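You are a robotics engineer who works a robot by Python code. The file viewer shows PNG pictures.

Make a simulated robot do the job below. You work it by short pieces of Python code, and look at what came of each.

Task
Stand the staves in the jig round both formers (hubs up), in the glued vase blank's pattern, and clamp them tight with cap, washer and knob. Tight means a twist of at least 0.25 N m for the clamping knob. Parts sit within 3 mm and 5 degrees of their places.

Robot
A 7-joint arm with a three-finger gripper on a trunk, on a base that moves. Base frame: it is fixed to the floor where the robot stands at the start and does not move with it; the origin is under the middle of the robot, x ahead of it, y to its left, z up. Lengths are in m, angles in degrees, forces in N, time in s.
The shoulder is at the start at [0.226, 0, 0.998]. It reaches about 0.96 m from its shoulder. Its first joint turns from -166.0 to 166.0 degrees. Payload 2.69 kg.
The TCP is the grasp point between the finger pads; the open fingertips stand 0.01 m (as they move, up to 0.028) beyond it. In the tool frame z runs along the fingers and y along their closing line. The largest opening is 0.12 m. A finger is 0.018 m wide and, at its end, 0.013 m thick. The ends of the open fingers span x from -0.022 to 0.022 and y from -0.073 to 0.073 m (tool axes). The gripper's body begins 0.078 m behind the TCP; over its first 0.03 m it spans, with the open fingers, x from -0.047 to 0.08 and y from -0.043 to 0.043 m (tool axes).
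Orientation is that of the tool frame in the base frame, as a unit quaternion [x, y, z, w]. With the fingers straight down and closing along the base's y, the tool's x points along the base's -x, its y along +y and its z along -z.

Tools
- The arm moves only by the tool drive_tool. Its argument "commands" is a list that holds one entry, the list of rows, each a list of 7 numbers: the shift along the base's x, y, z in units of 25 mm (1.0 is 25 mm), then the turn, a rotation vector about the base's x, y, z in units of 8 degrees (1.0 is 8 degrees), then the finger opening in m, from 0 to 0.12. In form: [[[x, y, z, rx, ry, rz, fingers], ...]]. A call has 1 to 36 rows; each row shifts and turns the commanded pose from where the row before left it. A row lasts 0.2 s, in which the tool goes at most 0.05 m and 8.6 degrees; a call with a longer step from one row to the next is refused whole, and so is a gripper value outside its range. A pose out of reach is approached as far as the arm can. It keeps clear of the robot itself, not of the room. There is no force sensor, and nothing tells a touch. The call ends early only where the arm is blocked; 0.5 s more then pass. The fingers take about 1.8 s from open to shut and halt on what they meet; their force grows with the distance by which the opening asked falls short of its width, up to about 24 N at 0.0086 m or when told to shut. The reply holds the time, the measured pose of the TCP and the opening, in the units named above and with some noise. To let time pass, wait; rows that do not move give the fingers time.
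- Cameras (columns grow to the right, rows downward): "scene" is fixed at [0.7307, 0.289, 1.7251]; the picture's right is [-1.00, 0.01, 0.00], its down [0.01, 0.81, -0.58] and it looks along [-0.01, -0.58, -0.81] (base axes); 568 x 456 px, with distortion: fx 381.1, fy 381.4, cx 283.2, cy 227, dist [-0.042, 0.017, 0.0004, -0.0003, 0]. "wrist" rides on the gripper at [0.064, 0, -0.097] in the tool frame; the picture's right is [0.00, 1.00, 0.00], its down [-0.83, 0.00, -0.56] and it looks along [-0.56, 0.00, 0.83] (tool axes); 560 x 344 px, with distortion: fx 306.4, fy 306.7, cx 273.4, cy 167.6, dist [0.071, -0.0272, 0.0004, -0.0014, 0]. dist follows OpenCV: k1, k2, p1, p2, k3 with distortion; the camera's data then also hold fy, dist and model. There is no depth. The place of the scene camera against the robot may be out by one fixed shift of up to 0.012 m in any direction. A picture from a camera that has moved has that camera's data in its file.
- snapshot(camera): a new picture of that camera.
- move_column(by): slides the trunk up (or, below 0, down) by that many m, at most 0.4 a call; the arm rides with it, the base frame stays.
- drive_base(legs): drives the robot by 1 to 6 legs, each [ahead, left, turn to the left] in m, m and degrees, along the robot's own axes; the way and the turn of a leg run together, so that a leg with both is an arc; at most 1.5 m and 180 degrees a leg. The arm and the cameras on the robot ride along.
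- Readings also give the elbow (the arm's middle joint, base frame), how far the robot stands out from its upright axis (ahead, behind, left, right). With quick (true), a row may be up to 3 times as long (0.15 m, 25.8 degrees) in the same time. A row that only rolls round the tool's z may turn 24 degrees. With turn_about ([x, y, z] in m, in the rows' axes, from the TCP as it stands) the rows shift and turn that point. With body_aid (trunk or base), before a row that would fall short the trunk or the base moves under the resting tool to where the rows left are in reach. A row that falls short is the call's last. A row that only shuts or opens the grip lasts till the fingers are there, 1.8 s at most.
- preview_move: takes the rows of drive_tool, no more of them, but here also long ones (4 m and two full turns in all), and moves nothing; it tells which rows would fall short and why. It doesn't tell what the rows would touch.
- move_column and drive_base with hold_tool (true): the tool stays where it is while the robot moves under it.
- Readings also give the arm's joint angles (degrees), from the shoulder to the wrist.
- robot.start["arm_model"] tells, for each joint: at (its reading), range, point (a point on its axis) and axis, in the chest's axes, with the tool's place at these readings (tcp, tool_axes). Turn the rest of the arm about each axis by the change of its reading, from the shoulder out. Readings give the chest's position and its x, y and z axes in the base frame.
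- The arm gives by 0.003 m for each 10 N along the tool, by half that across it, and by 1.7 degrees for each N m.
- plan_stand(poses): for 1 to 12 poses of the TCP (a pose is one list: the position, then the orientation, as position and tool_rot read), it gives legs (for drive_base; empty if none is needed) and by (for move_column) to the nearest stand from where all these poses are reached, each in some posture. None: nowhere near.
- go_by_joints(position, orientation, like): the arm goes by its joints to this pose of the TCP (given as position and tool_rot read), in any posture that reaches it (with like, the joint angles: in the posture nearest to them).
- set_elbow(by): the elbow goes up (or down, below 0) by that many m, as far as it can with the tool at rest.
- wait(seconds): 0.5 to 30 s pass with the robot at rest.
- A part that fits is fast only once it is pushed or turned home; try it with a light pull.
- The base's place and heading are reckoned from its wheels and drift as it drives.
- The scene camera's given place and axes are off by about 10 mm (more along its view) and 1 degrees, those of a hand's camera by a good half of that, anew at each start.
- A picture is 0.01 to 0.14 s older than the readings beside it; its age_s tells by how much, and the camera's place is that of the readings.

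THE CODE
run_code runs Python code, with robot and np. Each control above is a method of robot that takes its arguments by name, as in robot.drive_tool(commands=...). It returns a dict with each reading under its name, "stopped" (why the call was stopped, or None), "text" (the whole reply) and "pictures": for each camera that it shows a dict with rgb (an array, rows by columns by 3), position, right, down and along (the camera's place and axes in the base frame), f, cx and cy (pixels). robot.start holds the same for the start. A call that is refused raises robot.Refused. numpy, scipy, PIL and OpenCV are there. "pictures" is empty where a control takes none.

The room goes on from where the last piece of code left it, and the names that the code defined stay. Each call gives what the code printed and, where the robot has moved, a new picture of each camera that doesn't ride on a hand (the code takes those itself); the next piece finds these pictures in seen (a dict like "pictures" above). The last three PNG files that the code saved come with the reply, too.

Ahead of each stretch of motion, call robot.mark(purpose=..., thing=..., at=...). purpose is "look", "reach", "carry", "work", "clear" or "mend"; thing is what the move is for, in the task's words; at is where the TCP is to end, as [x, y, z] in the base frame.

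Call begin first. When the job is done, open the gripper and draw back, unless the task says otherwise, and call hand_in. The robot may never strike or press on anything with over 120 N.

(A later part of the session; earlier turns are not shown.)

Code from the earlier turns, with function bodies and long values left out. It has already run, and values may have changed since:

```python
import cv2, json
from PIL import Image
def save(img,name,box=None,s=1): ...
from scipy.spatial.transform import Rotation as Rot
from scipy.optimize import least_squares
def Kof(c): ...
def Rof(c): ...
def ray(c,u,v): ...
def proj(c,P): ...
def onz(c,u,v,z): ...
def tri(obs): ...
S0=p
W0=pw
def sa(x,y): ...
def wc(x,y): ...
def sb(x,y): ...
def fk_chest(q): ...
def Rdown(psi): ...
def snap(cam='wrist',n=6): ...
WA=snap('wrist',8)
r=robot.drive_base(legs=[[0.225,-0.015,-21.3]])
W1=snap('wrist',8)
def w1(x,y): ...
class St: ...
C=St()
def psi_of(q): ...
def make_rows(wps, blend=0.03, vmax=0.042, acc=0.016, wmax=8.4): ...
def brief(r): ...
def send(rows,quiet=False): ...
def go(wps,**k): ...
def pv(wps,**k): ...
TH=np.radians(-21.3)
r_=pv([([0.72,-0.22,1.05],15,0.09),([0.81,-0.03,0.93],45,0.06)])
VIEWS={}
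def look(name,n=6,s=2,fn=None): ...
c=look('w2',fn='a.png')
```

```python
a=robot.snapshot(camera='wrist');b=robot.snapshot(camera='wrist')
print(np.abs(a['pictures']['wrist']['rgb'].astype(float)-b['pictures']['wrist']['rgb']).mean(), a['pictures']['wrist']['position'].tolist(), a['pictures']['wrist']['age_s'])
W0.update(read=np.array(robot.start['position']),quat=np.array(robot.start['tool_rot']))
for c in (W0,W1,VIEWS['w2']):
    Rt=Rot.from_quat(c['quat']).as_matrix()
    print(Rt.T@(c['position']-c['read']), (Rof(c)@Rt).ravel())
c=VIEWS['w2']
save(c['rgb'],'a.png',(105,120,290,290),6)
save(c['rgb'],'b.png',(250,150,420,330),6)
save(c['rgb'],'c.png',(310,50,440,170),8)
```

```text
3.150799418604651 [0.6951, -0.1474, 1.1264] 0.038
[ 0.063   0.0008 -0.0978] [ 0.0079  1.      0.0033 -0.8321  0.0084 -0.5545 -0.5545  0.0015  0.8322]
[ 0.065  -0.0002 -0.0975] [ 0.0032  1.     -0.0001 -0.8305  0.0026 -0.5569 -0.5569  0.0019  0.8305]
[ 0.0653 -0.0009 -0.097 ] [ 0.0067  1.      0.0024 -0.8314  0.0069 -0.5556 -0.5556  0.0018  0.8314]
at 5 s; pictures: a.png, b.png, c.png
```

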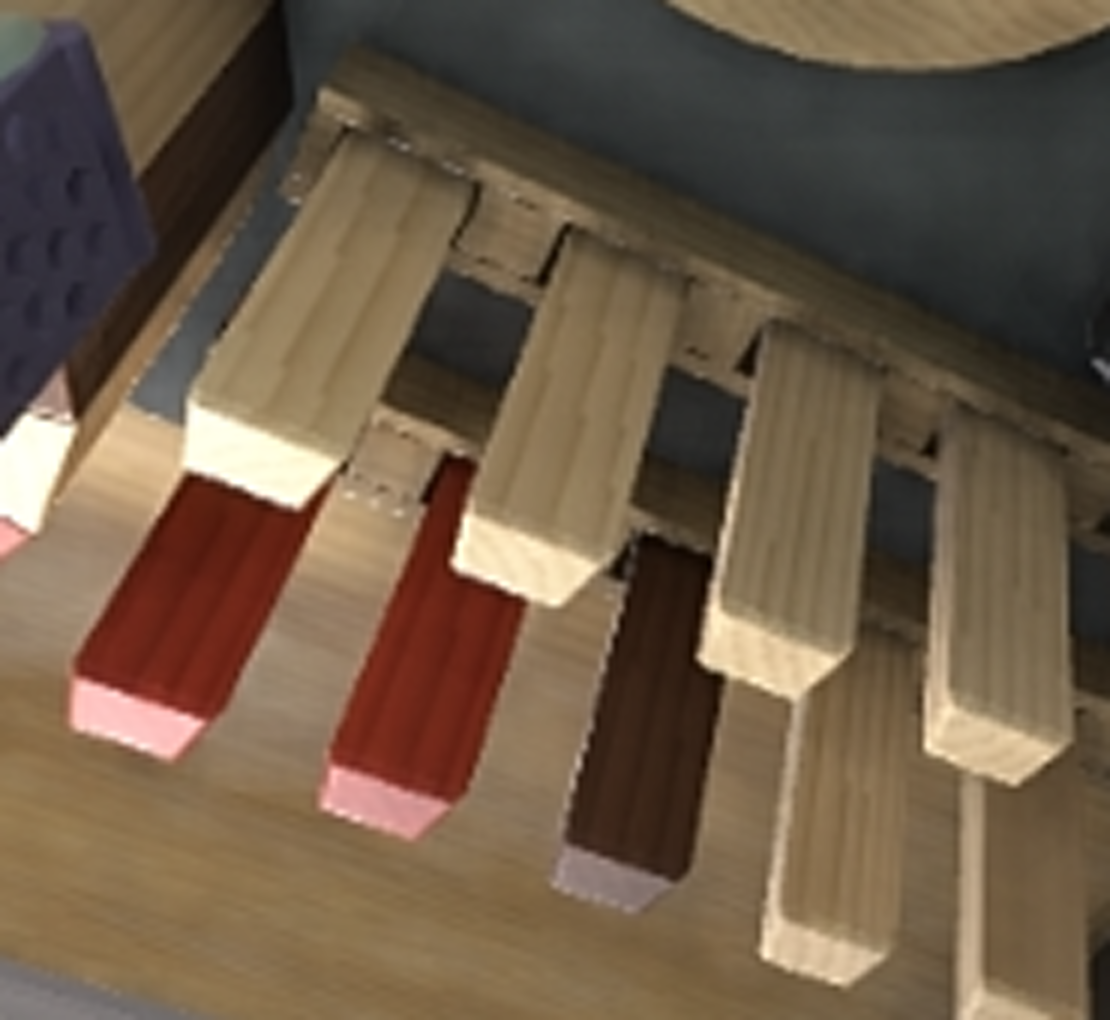

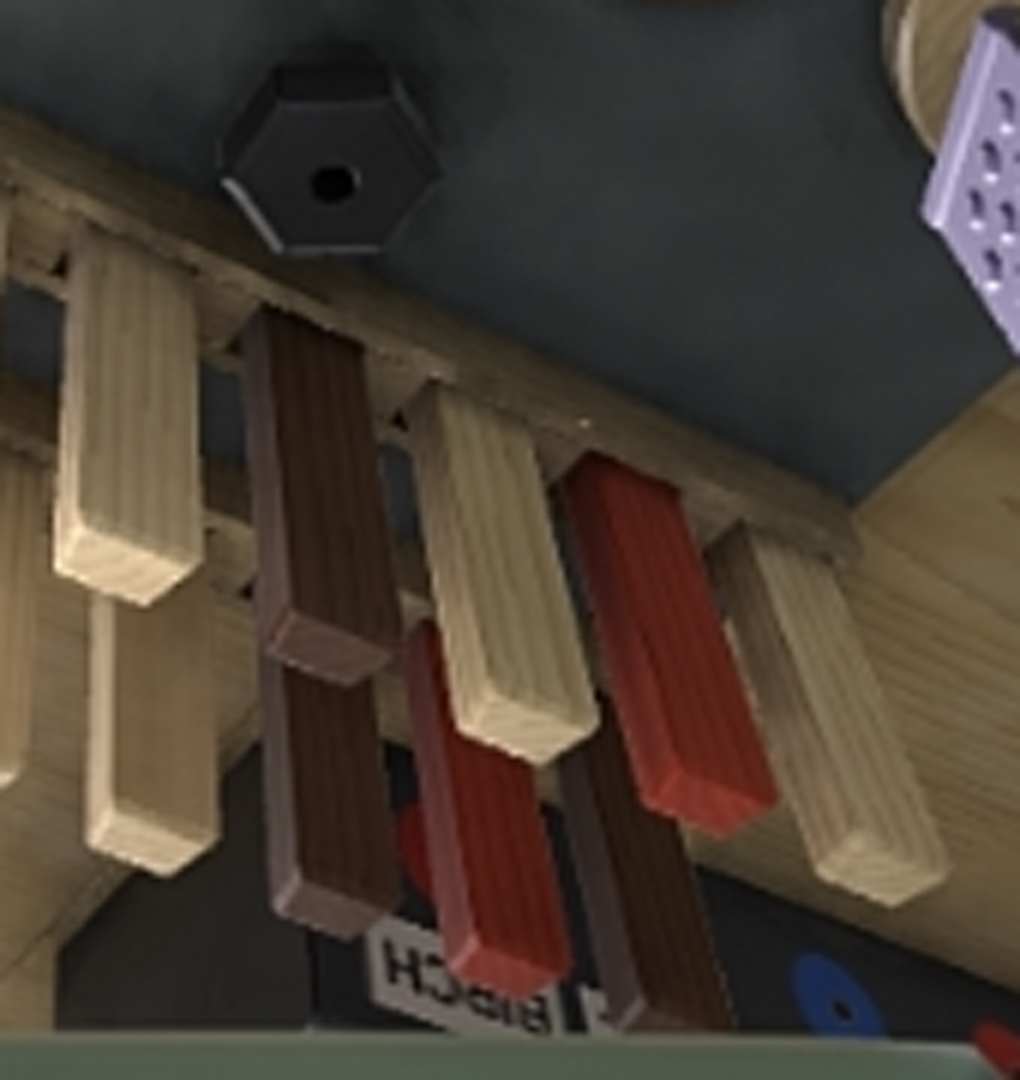

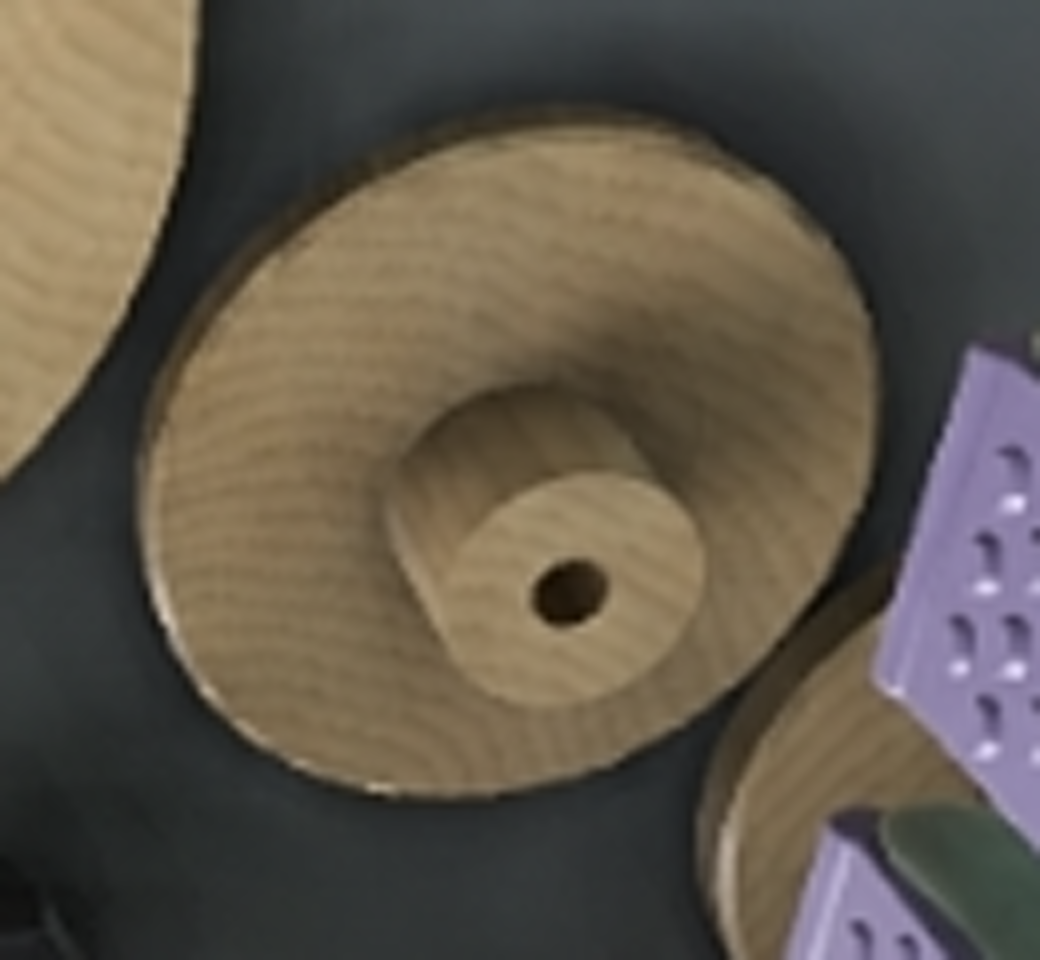

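```python
w2=VIEWS['w2']
print(tri([(W0,*wc(833,559)),(w2,*wc(762,247))]))
print(tri([(W0,*wc(688,526)),(w2,*wc(506,132))]))
print(tri([(W0,*wc(746,594)),(w2,*wc(611,361))]))
print(tri([(W0,*wc(523,482)),(w2,*wc(182,12))]))
print(onz(w2,*wc(762,247),0.857))
go([([0.807,-0.025,0.935],52,0.10)])
c=look('w3',fn='a.png')
```

```text
(array([ 0.8085, -0.0243,  0.8537]), [array([-1. , -0.1]), array([ 1.7, -0. ])])
(array([ 0.7714, -0.1525,  0.853 ]), [array([-1.2,  0.4]), array([ 2.2, -0.6])])
(array([ 0.9058, -0.0743,  0.8239]), [array([-1.7,  0.4]), array([ 2.6, -0.5])])
(array([ 0.7498, -0.2915,  0.828 ]), [array([-1.6,  1.2]), array([ 3.9, -1.4])])
[ 0.8073 -0.0273  0.857 ]
8 rows t 6.7 P [0.8074, -0.0248, 0.9355] psi 52.2 w 0.1007 q [-99.7, 103.6, 70.6, 117.9, 68.4, 100.0, 84.3] chest z 0.9986 stopped None err mm [0.4 0.2 0.5]
at 7 s; pictures: scene, a.png
```

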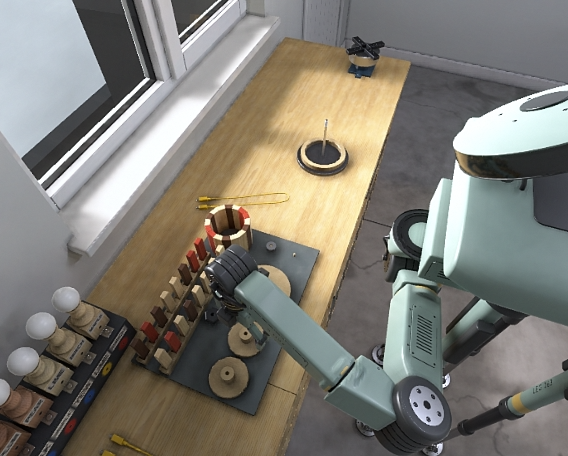

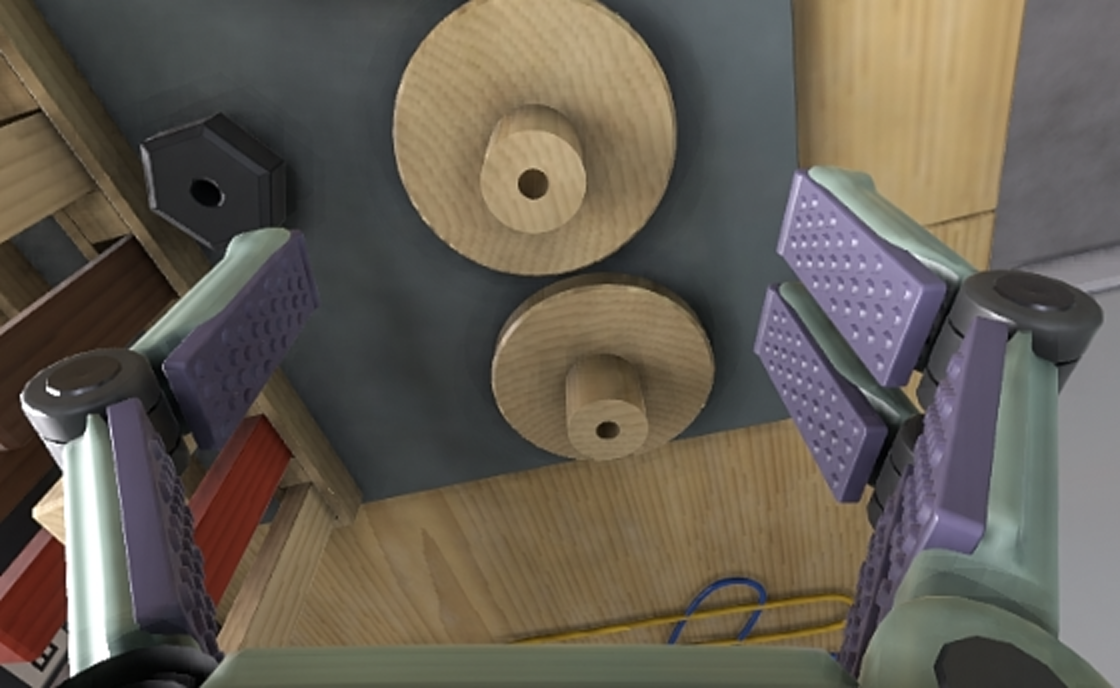

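```python
from scipy.ndimage import map_coordinates, gaussian_filter
W0['fl']=WA['fl'];W0['rgb']=WA['rgb'];VIEWS['w0']=W0
PR={}   # name -> value
SIG={}  # name -> (prior, sigma)
def par(n,v,s=None):
    PR[n]=float(v)
    if s is not None: SIG[n]=(float(v),s)
for k in 'xyz': par('cr'+k,0,0.012);par('ct'+k,0,0.004)
for k,s in (('bx',0.01),('by',0.01),('bt',0.01)): par(k,0,s)
def cam(vn,p=None):
    p=PR if p is None else p
    c=VIEWS[vn];R=Rof(c);d=dict(f=c['f'],fy=c['fy'],cx=c['cx'],cy=c['cy'],dist=c['dist'])
    pos=c['position']+R.T@np.array([p['ctx'],p['cty'],p['ctz']])
    R=Rot.from_rotvec([p['crx'],p['cry'],p['crz']]).as_matrix()@R
    if vn=='w0':
        B=Rot.from_rotvec([0,0,p['bt']]).as_matrix();pos=B@pos+[p['bx'],p['by'],0];R=R@B.T
    if vn+'.x' in p:
        pos=pos+[p[vn+'.x'],p[vn+'.y'],p[vn+'.z']];R=R@Rot.from_rotvec([p[vn+'.a'],p[vn+'.b'],p[vn+'.c']]).as_matrix()
    d['position']=pos;d['right'],d['down'],d['along']=R
    return d
def circ(xn,yn,zn,rn):
    return lambda p,t: np.c_[p[xn]+p[rn]*np.cos(t),p[yn]+p[rn]*np.sin(t),np.full(len(t),p[zn])]
def edges(vn,fun,ts,rng=2.5,thr=5,pol=0,c=None):
    img=VIEWS[vn].setdefault('sm',gaussian_filter(VIEWS[vn]['fl'],(0.5,0.5,0)))
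    c=cam(vn) if c is None else c
    a=proj(c,fun(PR,ts));b=proj(c,fun(PR,ts+1e-4));tg=b-a;tg/=np.linalg.norm(tg,axis=1)[:,None];n=np.c_[tg[:,1],-tg[:,0]]
    s=np.arange(-rng-0.75,rng+0.751,0.125);prof=0
    for o in (-0.7,0,0.7):
        xy=a[:,None,:]+n[:,None,:]*s[None,:,None]+tg[:,None,:]*o
        prof=prof+np.stack([map_coordinates(img[...,k],[xy[...,1],xy[...,0]],order=3,mode='nearest') for k in range(3)],-1)/3
    g=(prof[:,8:]-prof[:,:-8]);sc=s[4:-4]
    G=np.linalg.norm(g,axis=2)/np.sqrt(3)
    if pol: G=G*(np.sign(g.sum(2))==pol)
    i=G.argmax(1);ok=(G.max(1)>thr)&(i>1)&(i<len(sc)-2)&(a[:,0]>3)&(a[:,0]<img.shape[1]-4)&(a[:,1]>3)&(a[:,1]<img.shape[0]-4)
    return ts[ok],(a+n*sc[i][:,None])[ok],n[ok]
OBS={}
def addE(key,vn,fun,ts,w=1,**k):
    t,e,n=edges(vn,fun,np.array(ts,float),**k);OBS[(key,vn)]=('e',fun,t,e,n,w)
def addP(key,vn,fun,uv,w=1): OBS[(key,vn)]=('p',fun,np.array(uv,float),w)
def pt(n): return lambda p: np.array([p[n+'x'],p[n+'y'],p[n+'z']])
def resid(p,keys,split=False):
    cs={};out=[]
    for k in keys:
        o=OBS[k];vn=k[1]
        if vn not in cs: cs[vn]=cam(vn,p)
        if o[0]=='e': out.append(((proj(cs[vn],o[1](p,o[2]))-o[3])*o[4]).sum(1)*o[5] if len(o[2]) else np.zeros(0))
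        else: out.append((proj(cs[vn],o[1](p))[0]-o[2])*o[3])
    return out if split else np.concatenate(out)
def solve(free=None,keys=None,show=True,fs=0.4):
    free=list(PR) if free is None else free;keys=list(OBS) if keys is None else keys
    x0=np.array([PR[k] for k in free])
    def f(x):
        p=dict(PR);p.update(zip(free,x))
        r=resid(p,keys);r=np.sign(r)*np.sqrt(fs*fs*np.log1p((r/fs)**2))/0.5
        return np.r_[r,[(p[k]-SIG[k][0])/SIG[k][1] for k in free if k in SIG]]
    s=least_squares(f,x0,x_scale=1e-3,max_nfev=40,method='trf',diff_step=None)
    PR.update(zip(free,s.x));sd=np.sqrt(np.diag(np.linalg.pinv(s.jac.T@s.jac)))
    if show: print(' '.join('%s=%.4f(%.1f)'%(k,PR[k],e*1000) for k,e in zip(free,sd)))
    return dict(zip(free,sd))
def rep(keys=None):
    keys=list(OBS) if keys is None else keys
    for k,r in zip(keys,resid(PR,keys,True)): print(k,len(r),(r.round(2) if len(r)==2 else 'med %.2f mad %.2f'%(np.median(r),np.median(np.abs(r))) if len(r) else ''),end=' | ')
    print()
def draw(vn,fn,box=None,s=4,extra=(),obs=True):
    img=VIEWS[vn]['rgb'];box=box or (0,0,img.shape[1],img.shape[0])
    im=cv2.resize(img[box[1]:box[3],box[0]:box[2]],None,fx=s,fy=s,interpolation=cv2.INTER_CUBIC).copy();c=cam(vn)
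    def dot(uv,col,r=1):
        for u,v in np.atleast_2d(uv):
            if abs(u)<3000 and abs(v)<3000: cv2.circle(im,(int(round((u-box[0]+.5)*s-.5)),int(round((v-box[1]+.5)*s-.5))),r,col,-1)
    for k,o in OBS.items():
        if k[1]!=vn or not obs: continue
        if o[0]=='e':
            if len(o[2]): dot(o[3],(255,0,0));dot(proj(c,o[1](PR,o[2])),(0,255,0))
        else: dot(o[2],(255,0,0),2);dot(proj(c,o[1](PR)),(0,255,0),2)
    for X in extra: dot(proj(c,X),(0,255,255))
    Image.fromarray(im).save(fn)
pts={'f1':{'w0':(833,559),'w2':(762,247),'w3':(533,183.5)},'f2':{'w0':(929,588),'w3':(607,430)},'kn':{'w0':(746,594),'w2':(611,361),'w3':(207,193)},
 'cp':{'w0':(688,526),'w2':(506,132)},'wa':{'w0':(523,482),'w2':(182,12)},'t1':{'w0':(532,334),'w1':(894,108)},'t2':{'w0':(413,581),'w1':(772,488),'w2':(254,375)},'t3':{'w2':(1078,214)}}
del pts['t3']
for n,d in pts.items():
    X,e=tri([(VIEWS[v],*wc(*uv)) for v,uv in d.items()]);print(n,X,e)
    for k,x in zip('xyz',X): par(n+k,x)
    for v,uv in d.items(): addP(n,v,pt(n),wc(*uv))
solve(fs=2);rep()
```

```text
f1 [ 0.8108 -0.0237  0.8518] [array([-1.5, -0.2]), array([0.8, 1.4]), array([ 3.2, -0. ])]
f2 [0.8525 0.074  0.8486] [array([-0.5, -0.2]), array([0.6, 0.7])]
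kn [ 0.9025 -0.0781  0.8297] [array([-2.5,  2.1]), array([ 0.6, -0.2]), array([9.8, 1.2])]
cp [ 0.7714 -0.1525  0.853 ] [array([-1.2,  0.4]), array([ 2.2, -0.6])]
wa [ 0.7498 -0.2915  0.828 ] [array([-1.6,  1.2]), array([ 3.9, -1.4])]
t1 [ 0.61   -0.2796  0.8108] [array([0.6, 1.3]), array([-1.3, -1.3])]
t2 [ 1.0783 -0.3985  0.6776] [array([17.8, -4.7]), array([-4.9,  2.5]), array([-21.8,   0.8])]
crx=-0.0088(4.8) ctx=0.0023(1.4) cry=-0.0036(7.7) cty=0.0021(2.8) crz=-0.0303(7.2) ctz=0.0014(3.5) bx=0.0129(2.1) by=0.0067(4.8) bt=0.0003(5.3) f1x=0.8055(1.7) f1y=-0.0266(1.9) f1z=0.8688(4.6) f2x=0.8403(1.9) f2y=0.0557(2.9) f2z=0.8731(4.8) knx=0.8901(2.7) kny=-0.0799(2.5) knz=0.8456(4.6) cpx=0.7674(2.2) cpy=-0.1485(1.6) cpz=0.8661(4.5) wax=0.7444(3.2) way=-0.2814(1.9) waz=0.8383(4.6) t1x=0.6216(2.4) t1y=-0.2694(2.1) t1z=0.8063(6.9) t2x=1.0261(6.2) t2y=-0.3926(5.8) t2z=0.7230(5.8)
('f1', 'w0') 2 [ 0.84 -0.84] | ('f1', 'w2') 2 [0.53 0.84] | ('f1', 'w3') 2 [-0.3  -0.54] | ('f2', 'w0') 2 [-0.93 -0.14] | ('f2', 'w3') 2 [0.26 0.3 ] | ('kn', 'w0') 2 [-0.5   0.95] | ('kn', 'w2') 2 [-0.25 -1.04] | ('kn', 'w3') 2 [0.08 0.35] | ('cp', 'w0') 2 [ 0.59 -0.23] | ('cp', 'w2') 2 [-0.3   0.08] | ('wa', 'w0') 2 [-0.46  0.32] | ('wa', 'w2') 2 [ 0.23 -0.13] | ('t1', 'w0') 2 [0.16 0.37] | ('t1', 'w1') 2 [-0.2  -0.24] | ('t2', 'w0') 2 [13.89 -0.81] | ('t2', 'w1') 2 [0.09 0.92] | ('t2', 'w2') 2 [-39.49  -0.1 ] |
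at 7 s; pictures: none, as the robot has not moved
```

```python
del OBS[('t2','w2')]
for k in 'xyz': PR['cr'+k]=0;PR['ct'+k]=0
PR['t2x'],PR['t2y'],PR['t2z']=0.904,-0.4005,0.81
solve(fs=2);rep()
par('fhr',0.016);par('fir',0.0045);par('fdr',0.0455);par('fdz',PR['f1z']-0.036)
par('chr',0.0175);par('cdr',0.072);par('cdz',PR['cpz']-0.025)
T=np.linspace(0,2*np.pi,90,endpoint=False)
ex=[circ(f+'x',f+'y',z,r)(PR,T) for f in('f1','f2') for z,r in(('f1z','fhr'),('f1z','fir'),('fdz','fdr'))]+[circ('cpx','cpy',z,r)(PR,T) for z,r in(('cpz','chr'),('cpz','fir'),('cdz','cdr'))]
draw('w3','a.png',(180,0,380,240),5,ex);draw('w2','b.png',(160,0,440,170),4,ex)
```

```text
crx=0.0153(5.9) ctx=0.0049(1.3) cry=0.0028(7.1) cty=-0.0016(2.8) crz=0.0037(9.3) ctz=-0.0010(3.5) bx=0.0054(2.2) by=-0.0000(5.0) bt=-0.0031(5.1) f1x=0.8061(1.6) f1y=-0.0257(1.9) f1z=0.8663(4.6) f2x=0.8415(1.9) f2y=0.0626(3.2) f2z=0.8681(4.8) knx=0.8945(2.7) kny=-0.0781(2.5) knz=0.8458(4.6) cpx=0.7711(2.2) cpy=-0.1502(1.5) cpz=0.8644(4.5) wax=0.7523(3.5) way=-0.2871(2.0) waz=0.8368(4.5) t1x=0.6143(2.7) t1y=-0.2787(2.3) t1z=0.8172(7.2) t2x=0.9032(8.4) t2y=-0.3978(3.9) t2z=0.8279(9.4)
('f1', 'w0') 2 [ 0.29 -0.6 ] | ('f1', 'w2') 2 [0.71 0.75] | ('f1', 'w3') 2 [-0.25 -0.49] | ('f2', 'w0') 2 [-0.28 -0.07] | ('f2', 'w3') 2 [0.09 0.12] | ('kn', 'w0') 2 [-0.55  1.08] | ('kn', 'w2') 2 [-0.38 -0.81] | ('kn', 'w3') 2 [0.19 0.32] | ('cp', 'w0') 2 [ 0.51 -0.2 ] | ('cp', 'w2') 2 [-0.26  0.07] | ('wa', 'w0') 2 [-0.07  0.05] | ('wa', 'w2') 2 [ 0.03 -0.02] | ('t1', 'w0') 2 [-0.05 -0.11] | ('t1', 'w1') 2 [0.06 0.07] | ('t2', 'w0') 2 [0.09 0.24] | ('t2', 'w1') 2 [-0.12 -0.18] |
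at 7 s; pictures: a.png, b.png
```

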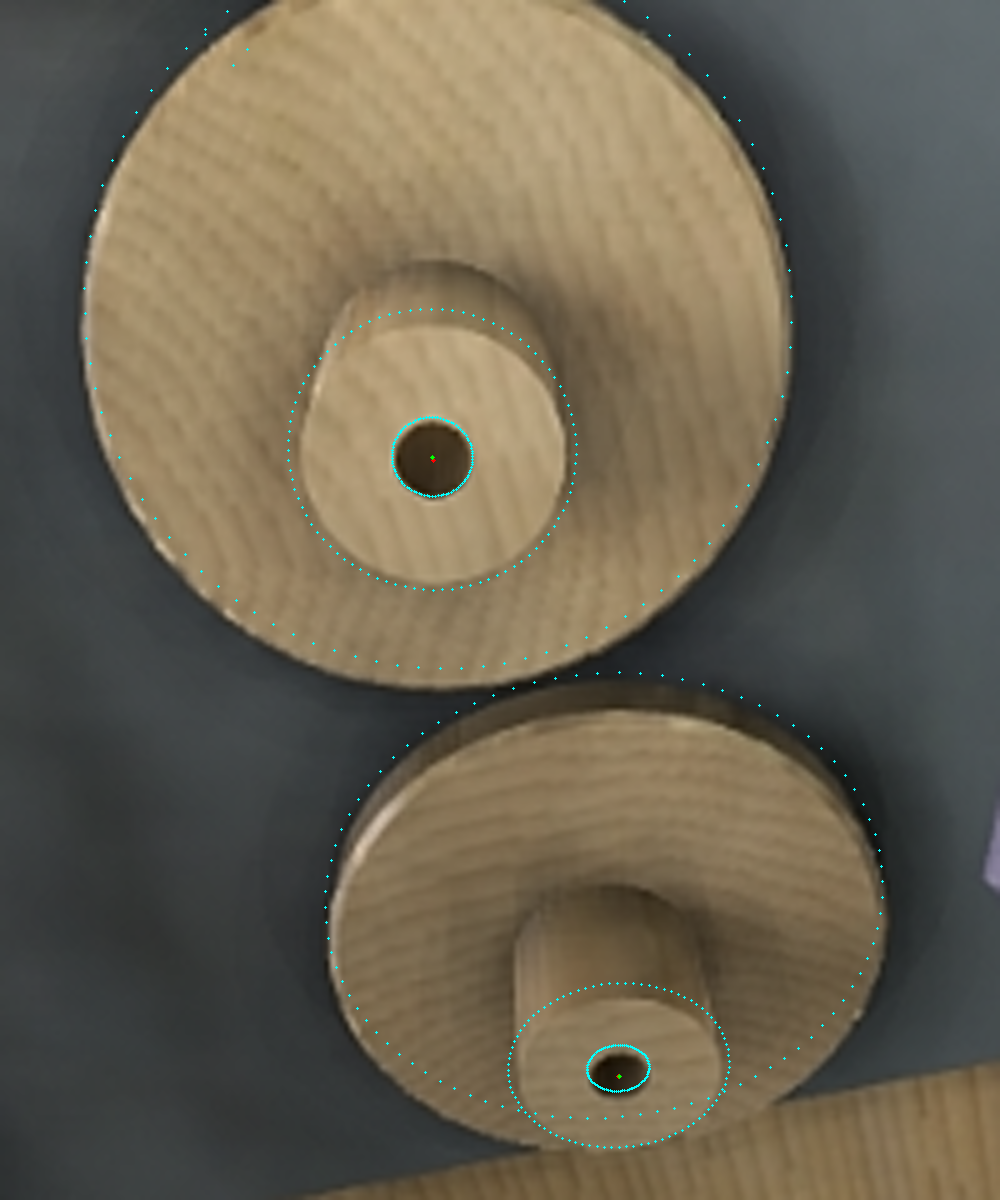

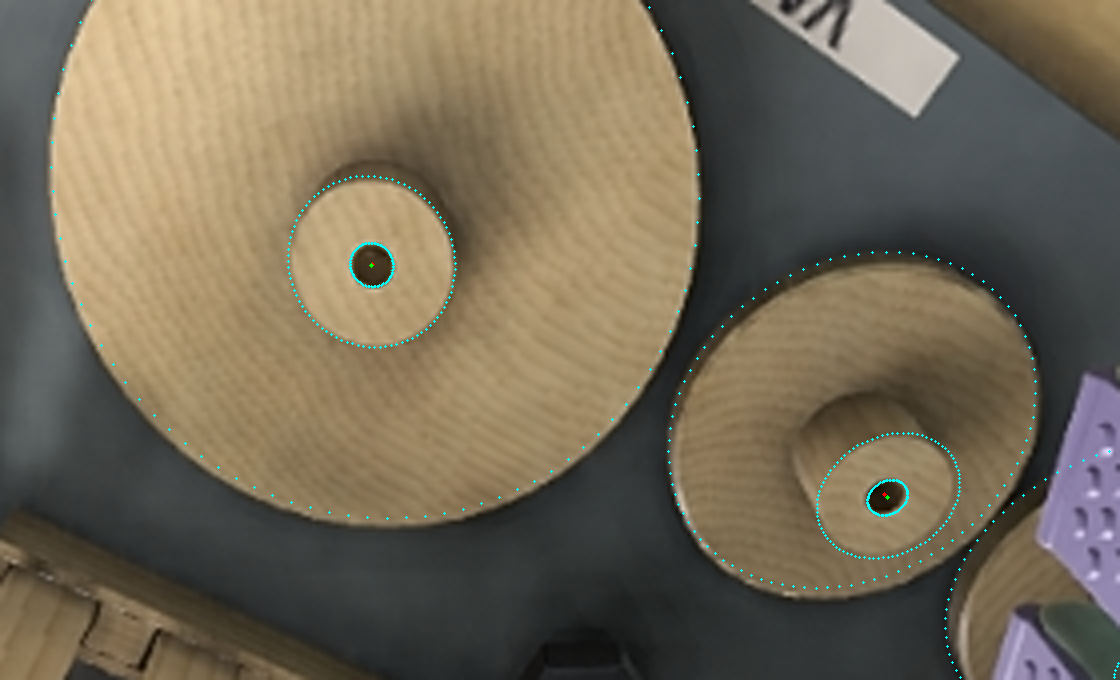

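```python
PR['fhr']=0.0148;PR['fir']=0.0042;PR['fdr']=0.0435;PR['fdz']=PR['f1z']-0.029
par('fbz',PR['fdz']-0.011);par('fbr',0.0438);PR['cdr']=0.0705;PR['cdz']=PR['cpz']-0.021;PR['chr']=0.0172
def arc(vn,xn,yn,side,half=75,n=50):
    c=cam(vn);a=np.arctan2(PR[yn]-c['position'][1],PR[xn]-c['position'][0])+(0 if side=='far' else np.pi)
    return a+np.radians(np.linspace(-half,half,n))
for k in [('f2','w0'),('f2','w3')]: OBS.pop(k)
for k in [('f1','w0'),('f1','w2'),('f1','w3'),('cp','w0'),('cp','w2')]: OBS.pop(k)
def tray_obs(rng):
    for vn,fs in (('w0',['f1']),('w2',['f1']),('w3',['f1','f2'])):
        for f in fs:
            x,y=f+'x',f+'y'
            addE(f+'hole',vn,circ(x,y,'f1z','fir'),T[::4],rng=min(rng,1.5))
            addE(f+'hub',vn,circ(x,y,'f1z','fhr'),T[::2],rng=rng,thr=4,w=0.7)
            addE(f+'disc',vn,circ(x,y,'fdz','fdr'),arc(vn,x,y,'far'),rng=rng,thr=10)
    for vn in('w0','w2'):
        addE('cphole',vn,circ('cpx','cpy','cpz','fir'),T[::4],rng=min(rng,1.5))
        addE('cphub',vn,circ('cpx','cpy','cpz','chr'),T[::2],rng=rng,thr=4,w=0.7)
        addE('cpdisc',vn,circ('cpx','cpy','cdz','cdr'),arc(vn,'cpx','cpy','far',80 if vn=='w0' else 110,80),rng=rng,thr=10)
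for rng in (3,2,1.5,1.2):
    tray_obs(rng);sd=solve([k for k in PR if k not in('fbz','fbr','f2z')],show=rng<1.3)
rep()
draw('w3','a.png',(180,0,380,240),5);draw('w2','b.png',(160,0,440,170),4)
```

```text
crx=0.0078(2.1) ctx=0.0055(0.5) cry=-0.0030(5.4) cty=0.0000(2.4) crz=0.0055(7.4) ctz=0.0000(3.4) bx=0.0059(1.1) by=-0.0062(3.6) bt=0.0027(3.6) f1x=0.8060(0.8) f1y=-0.0233(1.5) f1z=0.8635(4.2) f2x=0.8418(0.9) f2y=0.0671(2.3) knx=0.8904(1.8) kny=-0.0763(2.1) knz=0.8498(4.4) cpx=0.7715(1.7) cpy=-0.1481(0.9) cpz=0.8617(4.2) wax=0.7525(2.9) way=-0.2855(1.1) waz=0.8351(4.4) t1x=0.6112(2.2) t1y=-0.2779(1.3) t1z=0.8221(6.4) t2x=0.9028(6.6) t2y=-0.3935(3.2) t2z=0.8257(7.6) fhr=0.0149(0.1) fir=0.0043(0.1) fdr=0.0450(0.4) fdz=0.8343(4.3) chr=0.0169(0.1) cdr=0.0717(0.3) cdz=0.8419(4.2)
('kn', 'w0') 2 [0.01 3.57] | ('kn', 'w2') 2 [-0.03 -0.44] | ('kn', 'w3') 2 [-0.05  0.09] | ('wa', 'w0') 2 [-0.32  0.17] | ('wa', 'w2') 2 [ 0.11 -0.06] | ('t1', 'w0') 2 [0.04 0.08] | ('t1', 'w1') 2 [-0.05 -0.05] | ('t2', 'w0') 2 [0.08 0.46] | ('t2', 'w1') 2 [-0.11 -0.18] | ('f1hole', 'w0') 23 med -0.18 mad 0.18 | ('f1hub', 'w0') 44 med -0.04 mad 0.05 | ('f1disc', 'w0') 39 med 0.08 mad 0.08 | ('f1hole', 'w2') 23 med -0.05 mad 0.05 | ('f1hub', 'w2') 44 med 0.04 mad 0.05 | ('f1disc', 'w2') 50 med -0.05 mad 0.08 | ('f1hole', 'w3') 23 med 0.07 mad 0.07 | ('f1hub', 'w3') 44 med 0.03 mad 0.05 | ('f1disc', 'w3') 50 med 0.01 mad 0.18 | ('f2hole', 'w3') 23 med -0.04 mad 0.07 | ('f2hub', 'w3') 42 med -0.04 mad 0.09 | ('f2disc', 'w3') 43 med 0.06 mad 0.08 | ('cphole', 'w0') 23 med -0.07 mad 0.07 | ('cphub', 'w0') 43 med 0.04 mad 0.07 | ('cpdisc', 'w0') 80 med 0.07 mad 0.07 | ('cphole', 'w2') 23 med 0.18 mad 0.18 | ('cphub', 'w2') 45 med -0.01 mad 0.05 | ('cpdisc', 'w2') 80 med -0.04 mad 0.07 |
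at 7 s; pictures: a.png, b.png
```

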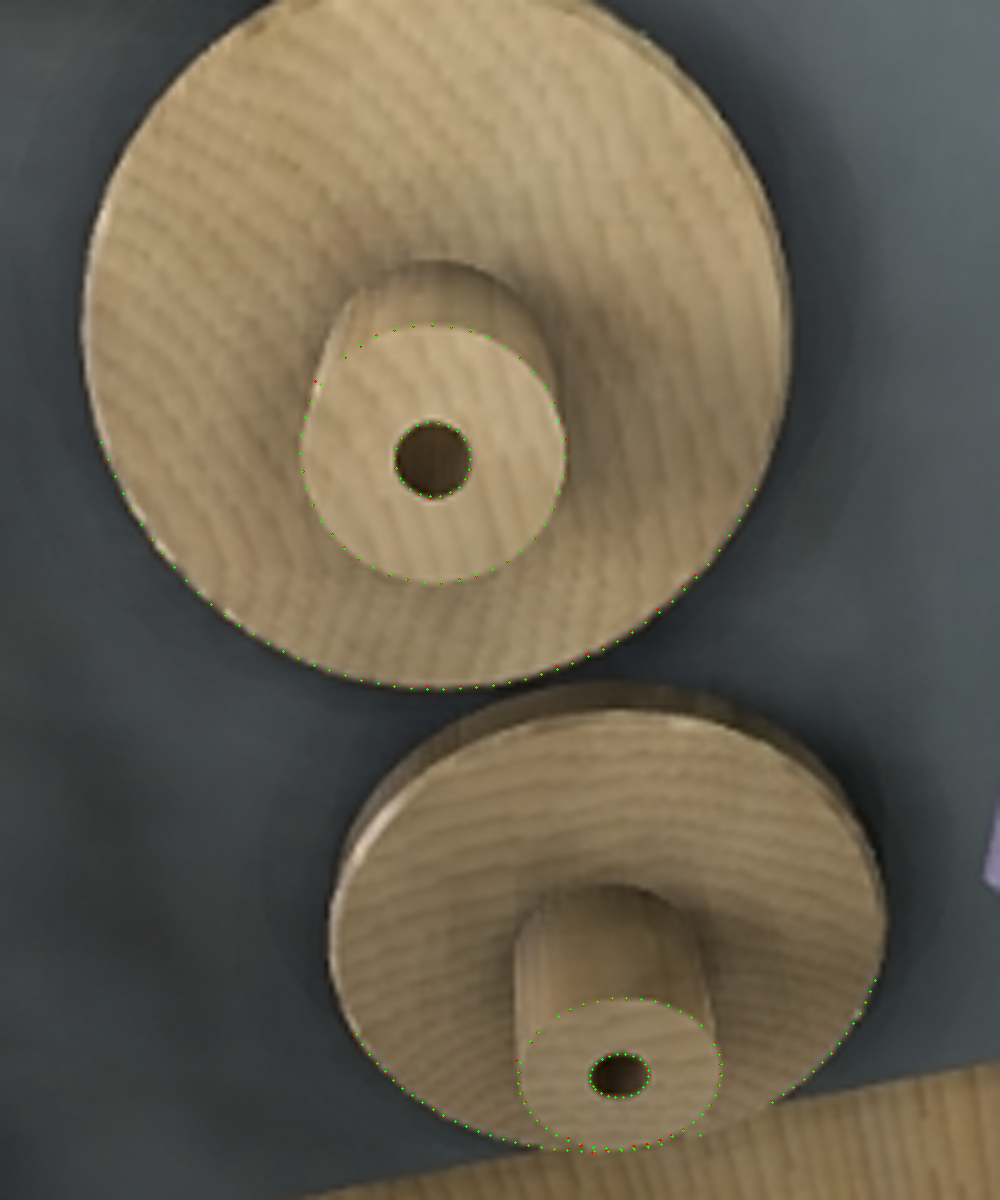

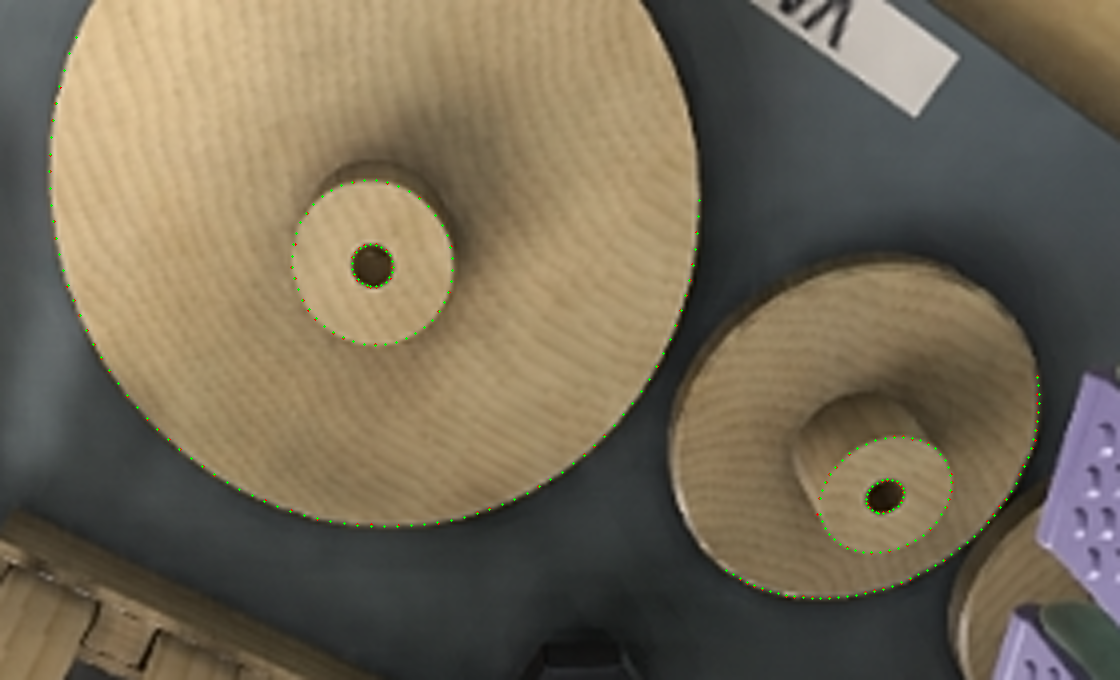

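```python
def mount():
    ts=[];Rs=[]
    for c in VIEWS.values():
        Rt=Rot.from_quat(c['quat']).as_matrix();ts.append(Rt.T@(c['position']-c['read']));Rs.append(Rof(c)@Rt)
    return np.mean(ts,0),Rot.from_matrix(np.array(Rs)).mean().as_matrix(),np.std(ts,0)
Mt,MR,_=mount();print(Mt,MR,_)
Mt=np.array([0.064,0,-0.097])
def toolpose(vn):
    c=VIEWS[vn];R=Rof(c).T@MR;return c['position']-R@Mt,R
def intool(vn,X):
    P,R=toolpose(vn);return P+np.atleast_2d(X)@R.T
def seg(a,b,n=20): return np.array(a)+(np.array(b)-np.array(a))*np.linspace(0,1,n)[:,None]
def padlines(vn,zt):
    h=VIEWS[vn]['g']/2;o=[]
    for x0,x1,y in((-.009,.009,-h),(-.022,-.004,h),(.004,.022,h)):
        o+=[seg([x0,y,zt],[x1,y,zt]),seg([x0,y,zt],[x0,y,zt-.035]),seg([x1,y,zt],[x1,y,zt-.035])]
    return [intool(vn,a) for a in o]
draw('w2','a.png',(20,110,150,260),7,padlines('w2',0.01),False);draw('w2','b.png',(390,80,550,290),5,padlines('w2',0.01),False)
for v in('w1','w2','w3'): P,R=toolpose(v);print(v,(P-VIEWS[v]['P'])*1000,(Rot.from_matrix(R)*Rdown(VIEWS[v]['psi']).inv()).as_rotvec(degrees=True))
```

```text
[ 0.0637  0.     -0.0971] [[ 0.0053  1.      0.0019]
 [-0.8317  0.0054 -0.5553]
 [-0.5553  0.0014  0.8317]] [0.0015 0.0006 0.0006]
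w1 [-0.7738  0.1931  0.6028] [ 0.085  -0.0354 -0.1065]
w2 [-1.6818  1.6376 -0.6916] [ 0.0813  0.0944 -0.0065]
w3 [ 1.6591  2.1923 -0.5115] [-0.1191  0.1559  0.0898]
at 7 s; pictures: a.png, b.png
```

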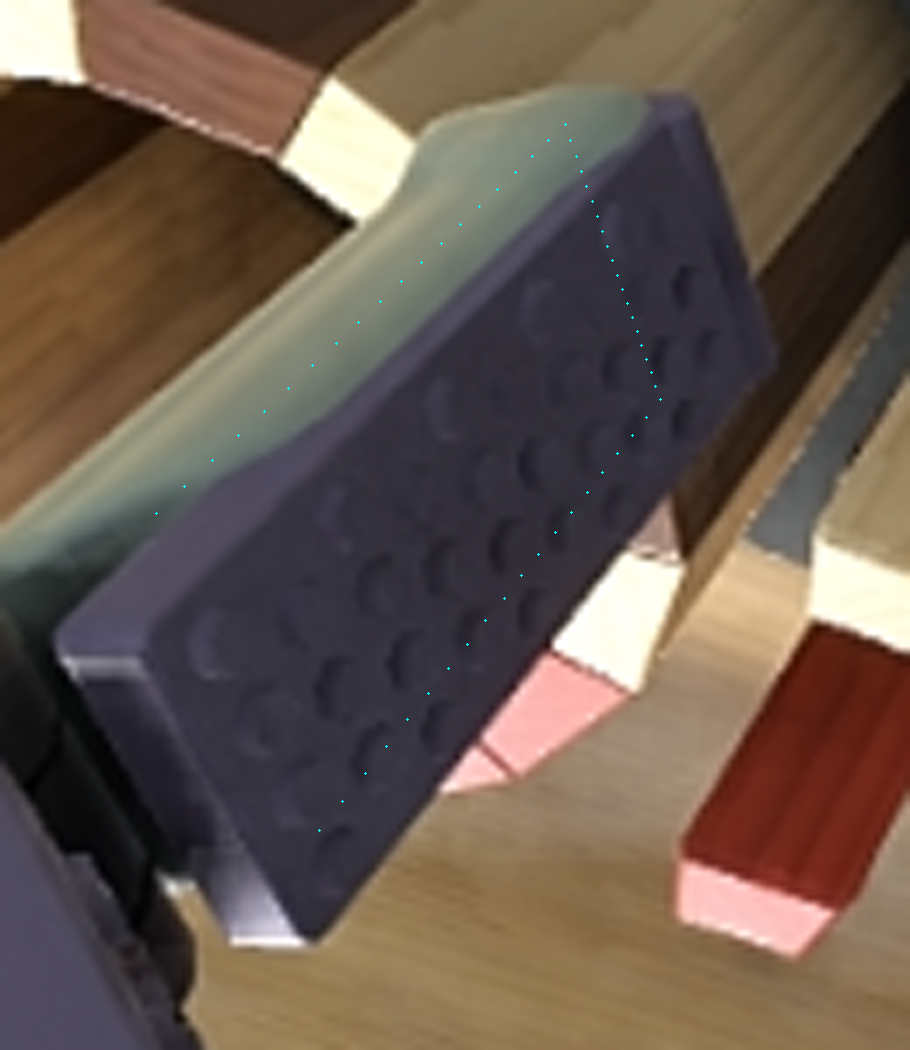

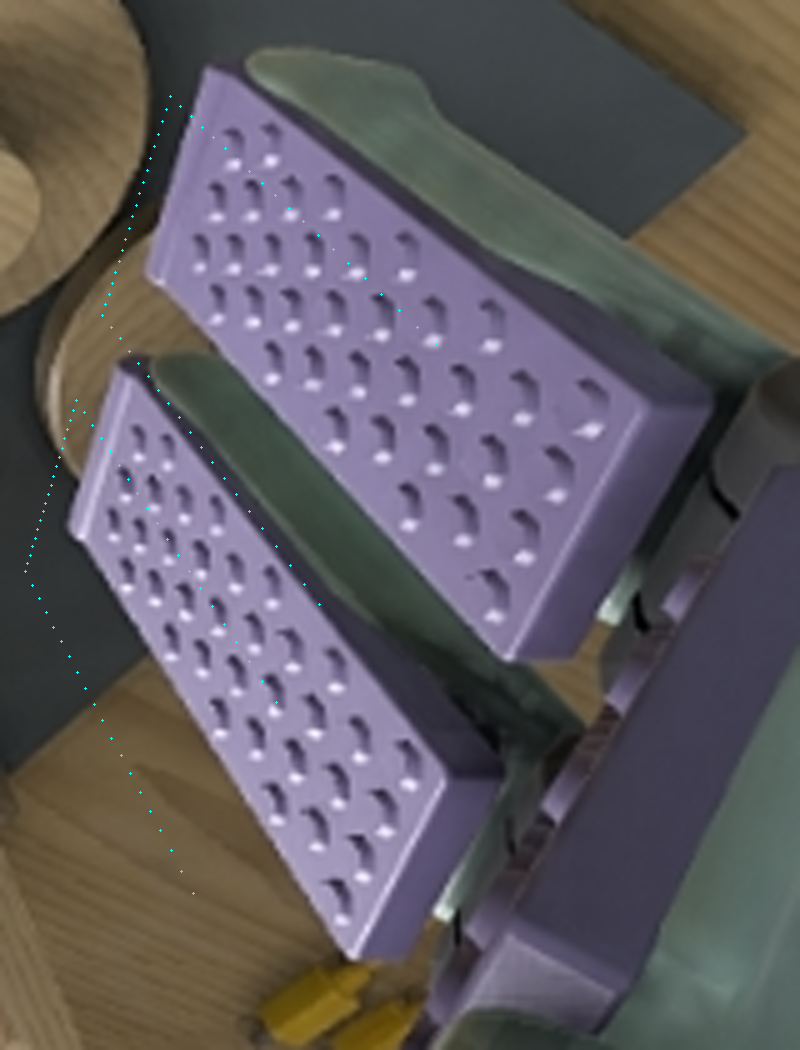

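```python
print(C.P,C.psi)
print(C.last['position'],C.last['tool_rot'],toolpose('w3')[0])
for i in range(4):
    r=robot.wait(seconds=0.5);c=robot.snapshot(camera='wrist')['pictures']['wrist']
    R=Rof(c).T@MR
    Pc,Rc,_=fk_chest(r['joint angles']);A=np.array(r['chest axes']).T
    print(r['time'],r['position'],r['tool_rot'],'cam',c['position']-R@Mt,(Rot.from_matrix(R)*Rdown(C.psi).inv()).as_rotvec(degrees=True),r['joint angles'],r['chest position'],'fk',A@Pc+r['chest position'],r['gripper_width'],r['robot x, y, heading'])
    a=cv2.cvtColor(c['rgb'],cv2.COLOR_RGB2GRAY).astype(np.float32)[20:230,190:370];b=cv2.cvtColor(VIEWS['w3']['rgb'],cv2.COLOR_RGB2GRAY).astype(np.float32)[20:230,190:370]
    print(cv2.findTransformECC(b,a,np.eye(2,3,dtype=np.float32),cv2.MOTION_TRANSLATION)[1][:,2])
```

```text
[ 0.807 -0.025  0.935] 52.0
[0.8074, -0.0248, 0.9355] [-0.44, 0.898, 0.0, -0.001] [ 0.8087 -0.0228  0.9345]
7.2 [0.8073, -0.0252, 0.9357] [-0.44, 0.898, 0.0, -0.001] cam [ 0.8094 -0.0246  0.9346] [-0.0302  0.1118  0.0134] [-99.7, 103.6, 70.6, 118.0, 68.4, 100.0, 84.3] [0.3357, -0.1035, 0.9986] fk [ 0.8073 -0.0256  0.9348] 0.1007 [0.2185, -0.0559, -21.2]
[0.2084 0.0211]
7.7 [0.8073, -0.0252, 0.9357] [-0.44, 0.898, 0.0, -0.001] cam [ 0.8094 -0.0247  0.9346] [-0.0281  0.1182  0.0019] [-99.7, 103.6, 70.6, 118.0, 68.4, 100.0, 84.3] [0.3357, -0.1035, 0.9986] fk [ 0.8073 -0.0256  0.9348] 0.1007 [0.2185, -0.0559, -21.2]
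[0.2331 0.0692]
8.2 [0.8073, -0.0252, 0.9357] [-0.44, 0.898, 0.0, -0.001] cam [ 0.8094 -0.0247  0.9346] [-0.0341  0.1174  0.0009] [-99.7, 103.6, 70.6, 118.0, 68.4, 100.0, 84.3] [0.3357, -0.1035, 0.9986] fk [ 0.8073 -0.0256  0.9348] 0.1007 [0.2185, -0.0559, -21.2]
[0.2408 0.0345]
8.8 [0.8073, -0.0252, 0.9357] [-0.44, 0.898, 0.0, -0.001] cam [ 0.8094 -0.0247  0.9346] [-0.0341  0.1174  0.0009] [-99.7, 103.6, 70.6, 118.0, 68.4, 100.0, 84.3] [0.3357, -0.1035, 0.9986] fk [ 0.8073 -0.0256  0.9348] 0.1007 [0.2185, -0.0559, -21.2]
[0.2439 0.072 ]
at 9 s; pictures: scene
```

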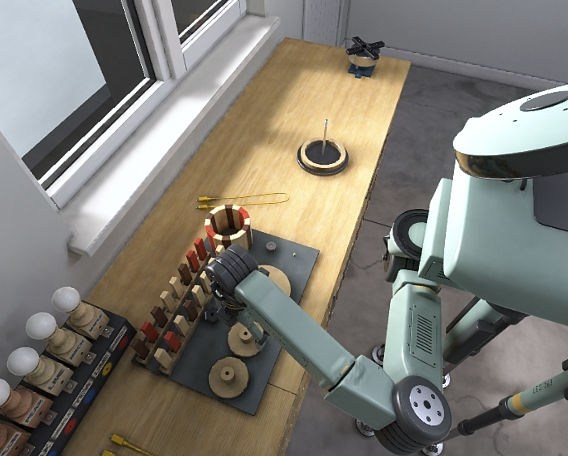

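```python
def setview(vn,sp=0.0007,sr=0.0015):
    c=VIEWS[vn];Pc,Rc=toolpose(vn)
    c['Pt']=0.75*c['read']+0.25*Pc
    c['Rt']=Rot.from_matrix(np.array([Rot.from_quat(c['quat']).as_matrix(),Rc])).mean().as_matrix()
    for k in 'xyz': par(vn+'.'+k,0,sp)
    for k in 'abc': par(vn+'.'+k,0,sr)
def tool(vn,p=None):
    p=PR if p is None else p;c=VIEWS[vn]
    P=c['Pt']+[p[vn+'.x'],p[vn+'.y'],p[vn+'.z']];R=Rot.from_rotvec([p[vn+'.a'],p[vn+'.b'],p[vn+'.c']]).as_matrix()@c['Rt']
    if vn=='w0':
        B=Rot.from_rotvec([0,0,p['bt']]).as_matrix();P=B@P+[p['bx'],p['by'],0];R=B@R
    return P,R
def cam(vn,p=None):
    p=PR if p is None else p
    c=VIEWS[vn];d=dict(f=c['f'],fy=c['fy'],cx=c['cx'],cy=c['cy'],dist=c['dist'])
    P,R=(np.zeros(3),np.eye(3)) if c.get('toolframe') else tool(vn,p)
    d['position']=P+R@(Mt+[p['ctx'],p['cty'],p['ctz']])
    d['right'],d['down'],d['along']=Rot.from_rotvec([p['crx'],p['cry'],p['crz']]).as_matrix()@MR@R.T
    return d
def tview(vn):
    VIEWS[vn+'T']=dict(VIEWS[vn],toolframe=True);return vn+'T'
for v in('w0','w1','w2','w3'): setview(v)
for k in 'xyz': PR['cr'+k]=0;PR['ct'+k]=0
tview('w2')
def fa(x,y): return (20+(x+.5)/7-.5,110+(y+.5)/7-.5)
def fb(x,y): return (390+(x+.5)/5-.5,80+(y+.5)/5-.5)
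par('pL',0.04);par('pz',0.01,0.0005);par('ph',0.06,0.0003);par('pw',0.009,0.0005);par('pc',0.013,0.0004);par('ph2',0.06,0.001)
def padpt(cx,sx,sy,base): return lambda p: np.array([cx*p['pc']+sx*p['pw'],sy*(p['ph2'] if base else p['ph']),p['pz']-base*p['pL']])
for i,(a,uv) in enumerate([((0,1,-1,0),fa(690,100)),((0,-1,-1,0),fa(776,362)),((0,1,-1,1),fa(145,655)),((0,-1,-1,1),fa(315,944)),
  ((1,1,1,0),fb(207,67)),((1,-1,1,0),fb(146,276)),((1,1,1,1),fb(648,402)),((1,-1,1,1),fb(510,659)),((-1,1,1,0),fb(122,361)),((-1,-1,1,0),fb(68,531)),((-1,1,1,1),fb(446,775)),((-1,-1,1,1),fb(352,959))]):
    addP('pad%d'%i,'w2T',padpt(*a),uv,0.7)
pk=[k for k in OBS if k[0].startswith('pad')]
MNT=['crx','cry','crz','ctx','cty','ctz']
solve(MNT+['pL','pz','ph','pw','pc','ph2'],pk,fs=2);rep(pk)
solve([k for k in PR if k not in('fbz','fbr','f2z')],fs=3,show=False)
tray_obs(1.5)
solve([k for k in PR if k not in('fbz','fbr','f2z')]);rep()
```

```text
crx=0.0073(5.4) cry=-0.0034(4.5) crz=-0.0068(1.3) ctx=-0.0005(0.7) cty=0.0004(0.6) ctz=-0.0042(0.8) pL=0.0461(0.4) pz=0.0101(0.5) ph=0.0599(0.3) pw=0.0085(0.1) pc=0.0129(0.1) ph2=0.0614(0.4)
('pad0', 'w2T') 2 [0.21 0.63] | ('pad1', 'w2T') 2 [-0.26 -0.05] | ('pad2', 'w2T') 2 [ 0.06 -1.14] | ('pad3', 'w2T') 2 [-0.05  0.7 ] | ('pad4', 'w2T') 2 [ 0.48 -0.02] | ('pad5', 'w2T') 2 [ 0.09 -0.61] | ('pad6', 'w2T') 2 [-0.08  0.08] | ('pad7', 'w2T') 2 [-0.25  0.3 ] | ('pad8', 'w2T') 2 [-0.58  0.6 ] | ('pad9', 'w2T') 2 [ 0.13 -0.6 ] | ('pad10', 'w2T') 2 [ 0.35 -0.19] | ('pad11', 'w2T') 2 [-0.13  0.15] | 
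crx=0.0101(2.2) ctx=-0.0002(0.4) cry=0.0022(2.0) cty=0.0011(0.3) crz=-0.0042(1.7) ctz=-0.0039(0.8) bx=0.0051(1.7) by=-0.0009(3.5) bt=0.0030(4.1) f1x=0.8096(0.8) f1y=-0.0272(0.8) f1z=0.8674(1.6) f2x=0.8466(1.0) f2y=0.0635(1.3) knx=0.8939(1.6) kny=-0.0812(0.7) knz=0.8534(2.2) cpx=0.7736(0.7) cpy=-0.1519(0.6) cpz=0.8654(1.4) wax=0.7529(1.1) way=-0.2894(1.2) waz=0.8386(2.0) t1x=0.6163(2.4) t1y=-0.2804(1.2) t1z=0.8175(4.1) t2x=0.9118(6.4) t2y=-0.4018(1.4) t2z=0.8225(4.6) fhr=0.0150(0.1) fir=0.0043(0.0) fdr=0.0451(0.3) fdz=0.8383(1.9) chr=0.0170(0.1) cdr=0.0718(0.4) cdz=0.8458(1.6) w0.x=0.0000(0.7) w0.y=-0.0000(0.7) w0.z=-0.0001(0.6) w0.a=-0.0010(1.3) w0.b=-0.0000(1.3) w0.c=0.0000(1.5) w1.x=0.0000(0.7) w1.y=0.0000(0.7) w1.z=-0.0000(0.7) w1.a=0.0001(1.5) w1.b=0.0001(1.5) w1.c=-0.0002(1.5) w2.x=-0.0002(0.5) w2.y=0.0001(0.5) w2.z=0.0004(0.5) w2.a=0.0003(1.3) w2.b=0.0000(1.3) w2.c=0.0001(1.4) w3.x=0.0002(0.6) w3.y=-0.0001(0.6) w3.z=-0.0003(0.6) w3.a=0.0004(1.3) w3.b=-0.0000(1.3) w3.c=0.0001(1.5) pL=0.0457(0.4) pz=0.0101(0.5) ph=0.0599(0.3) pw=0.0087(0.1) pc=0.0130(0.1) ph2=0.0615(0.4)
('kn', 'w0') 2 [-0.02  3.43] | ('kn', 'w2') 2 [ 0.   -0.44] | ('kn', 'w3') 2 [-0.05  0.08] | ('wa', 'w0') 2 [-0.34  0.17] | ('wa', 'w2') 2 [ 0.11 -0.06] | ('t1', 'w0') 2 [-0.06 -0.16] | ('t1', 'w1') 2 [0.08 0.09] | ('t2', 'w0') 2 [0.06 0.21] | ('t2', 'w1') 2 [-0.08 -0.14] | ('f1hole', 'w0') 23 med -0.25 mad 0.25 | ('f1hub', 'w0') 44 med -0.01 mad 0.05 | ('f1disc', 'w0') 44 med 0.01 mad 0.13 | ('f1hole', 'w2') 23 med -0.07 mad 0.07 | ('f1hub', 'w2') 43 med 0.01 mad 0.09 | ('f1disc', 'w2') 50 med -0.01 mad 0.13 | ('f1hole', 'w3') 23 med 0.02 mad 0.04 | ('f1hub', 'w3') 44 med -0.00 mad 0.07 | ('f1disc', 'w3') 50 med -0.03 mad 0.16 | ('f2hole', 'w3') 23 med 0.00 mad 0.10 | ('f2hub', 'w3') 41 med -0.02 mad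 0.08 | ('f2disc', 'w3') 44 med 0.09 mad 0.14 | ('cphole', 'w0') 23 med -0.13 mad 0.13 | ('cphub', 'w0') 43 med 0.07 mad 0.07 | ('cpdisc', 'w0') 80 med 0.01 mad 0.08 | ('cphole', 'w2') 23 med 0.20 mad 0.20 | ('cphub', 'w2') 45 med -0.02 mad 0.08 | ('cpdisc', 'w2') 80 med 0.01 mad 0.05 | ('pad0', 'w2T') 2 [0.28 0.27] | ('pad1', 'w2T') 2 [-0.03 -0.07] | ('pad2', 'w2T') 2 [-0.14 -2.17] | ('pad3', 'w2T') 2 [ 0.03 -0.05] | ('pad4', 'w2T') 2 [ 0.99 -0.11] | ('pad5', 'w2T') 2 [ 0.39 -0.17] | ('pad6', 'w2T') 2 [-0.06  0.02] | ('pad7', 'w2T') 2 [-0.58  0.76] | ('pad8', 'w2T') 2 [-0.2  0.7] | ('pad9', 'w2T') 2 [ 0.35 -0.14] | ('pad10', 'w2T') 2 [ 0.24 -0.19] | ('pad11', 'w2T') 2 [-0.46  0.46] |
at 9 s; pictures: none, as the robot has not moved
```

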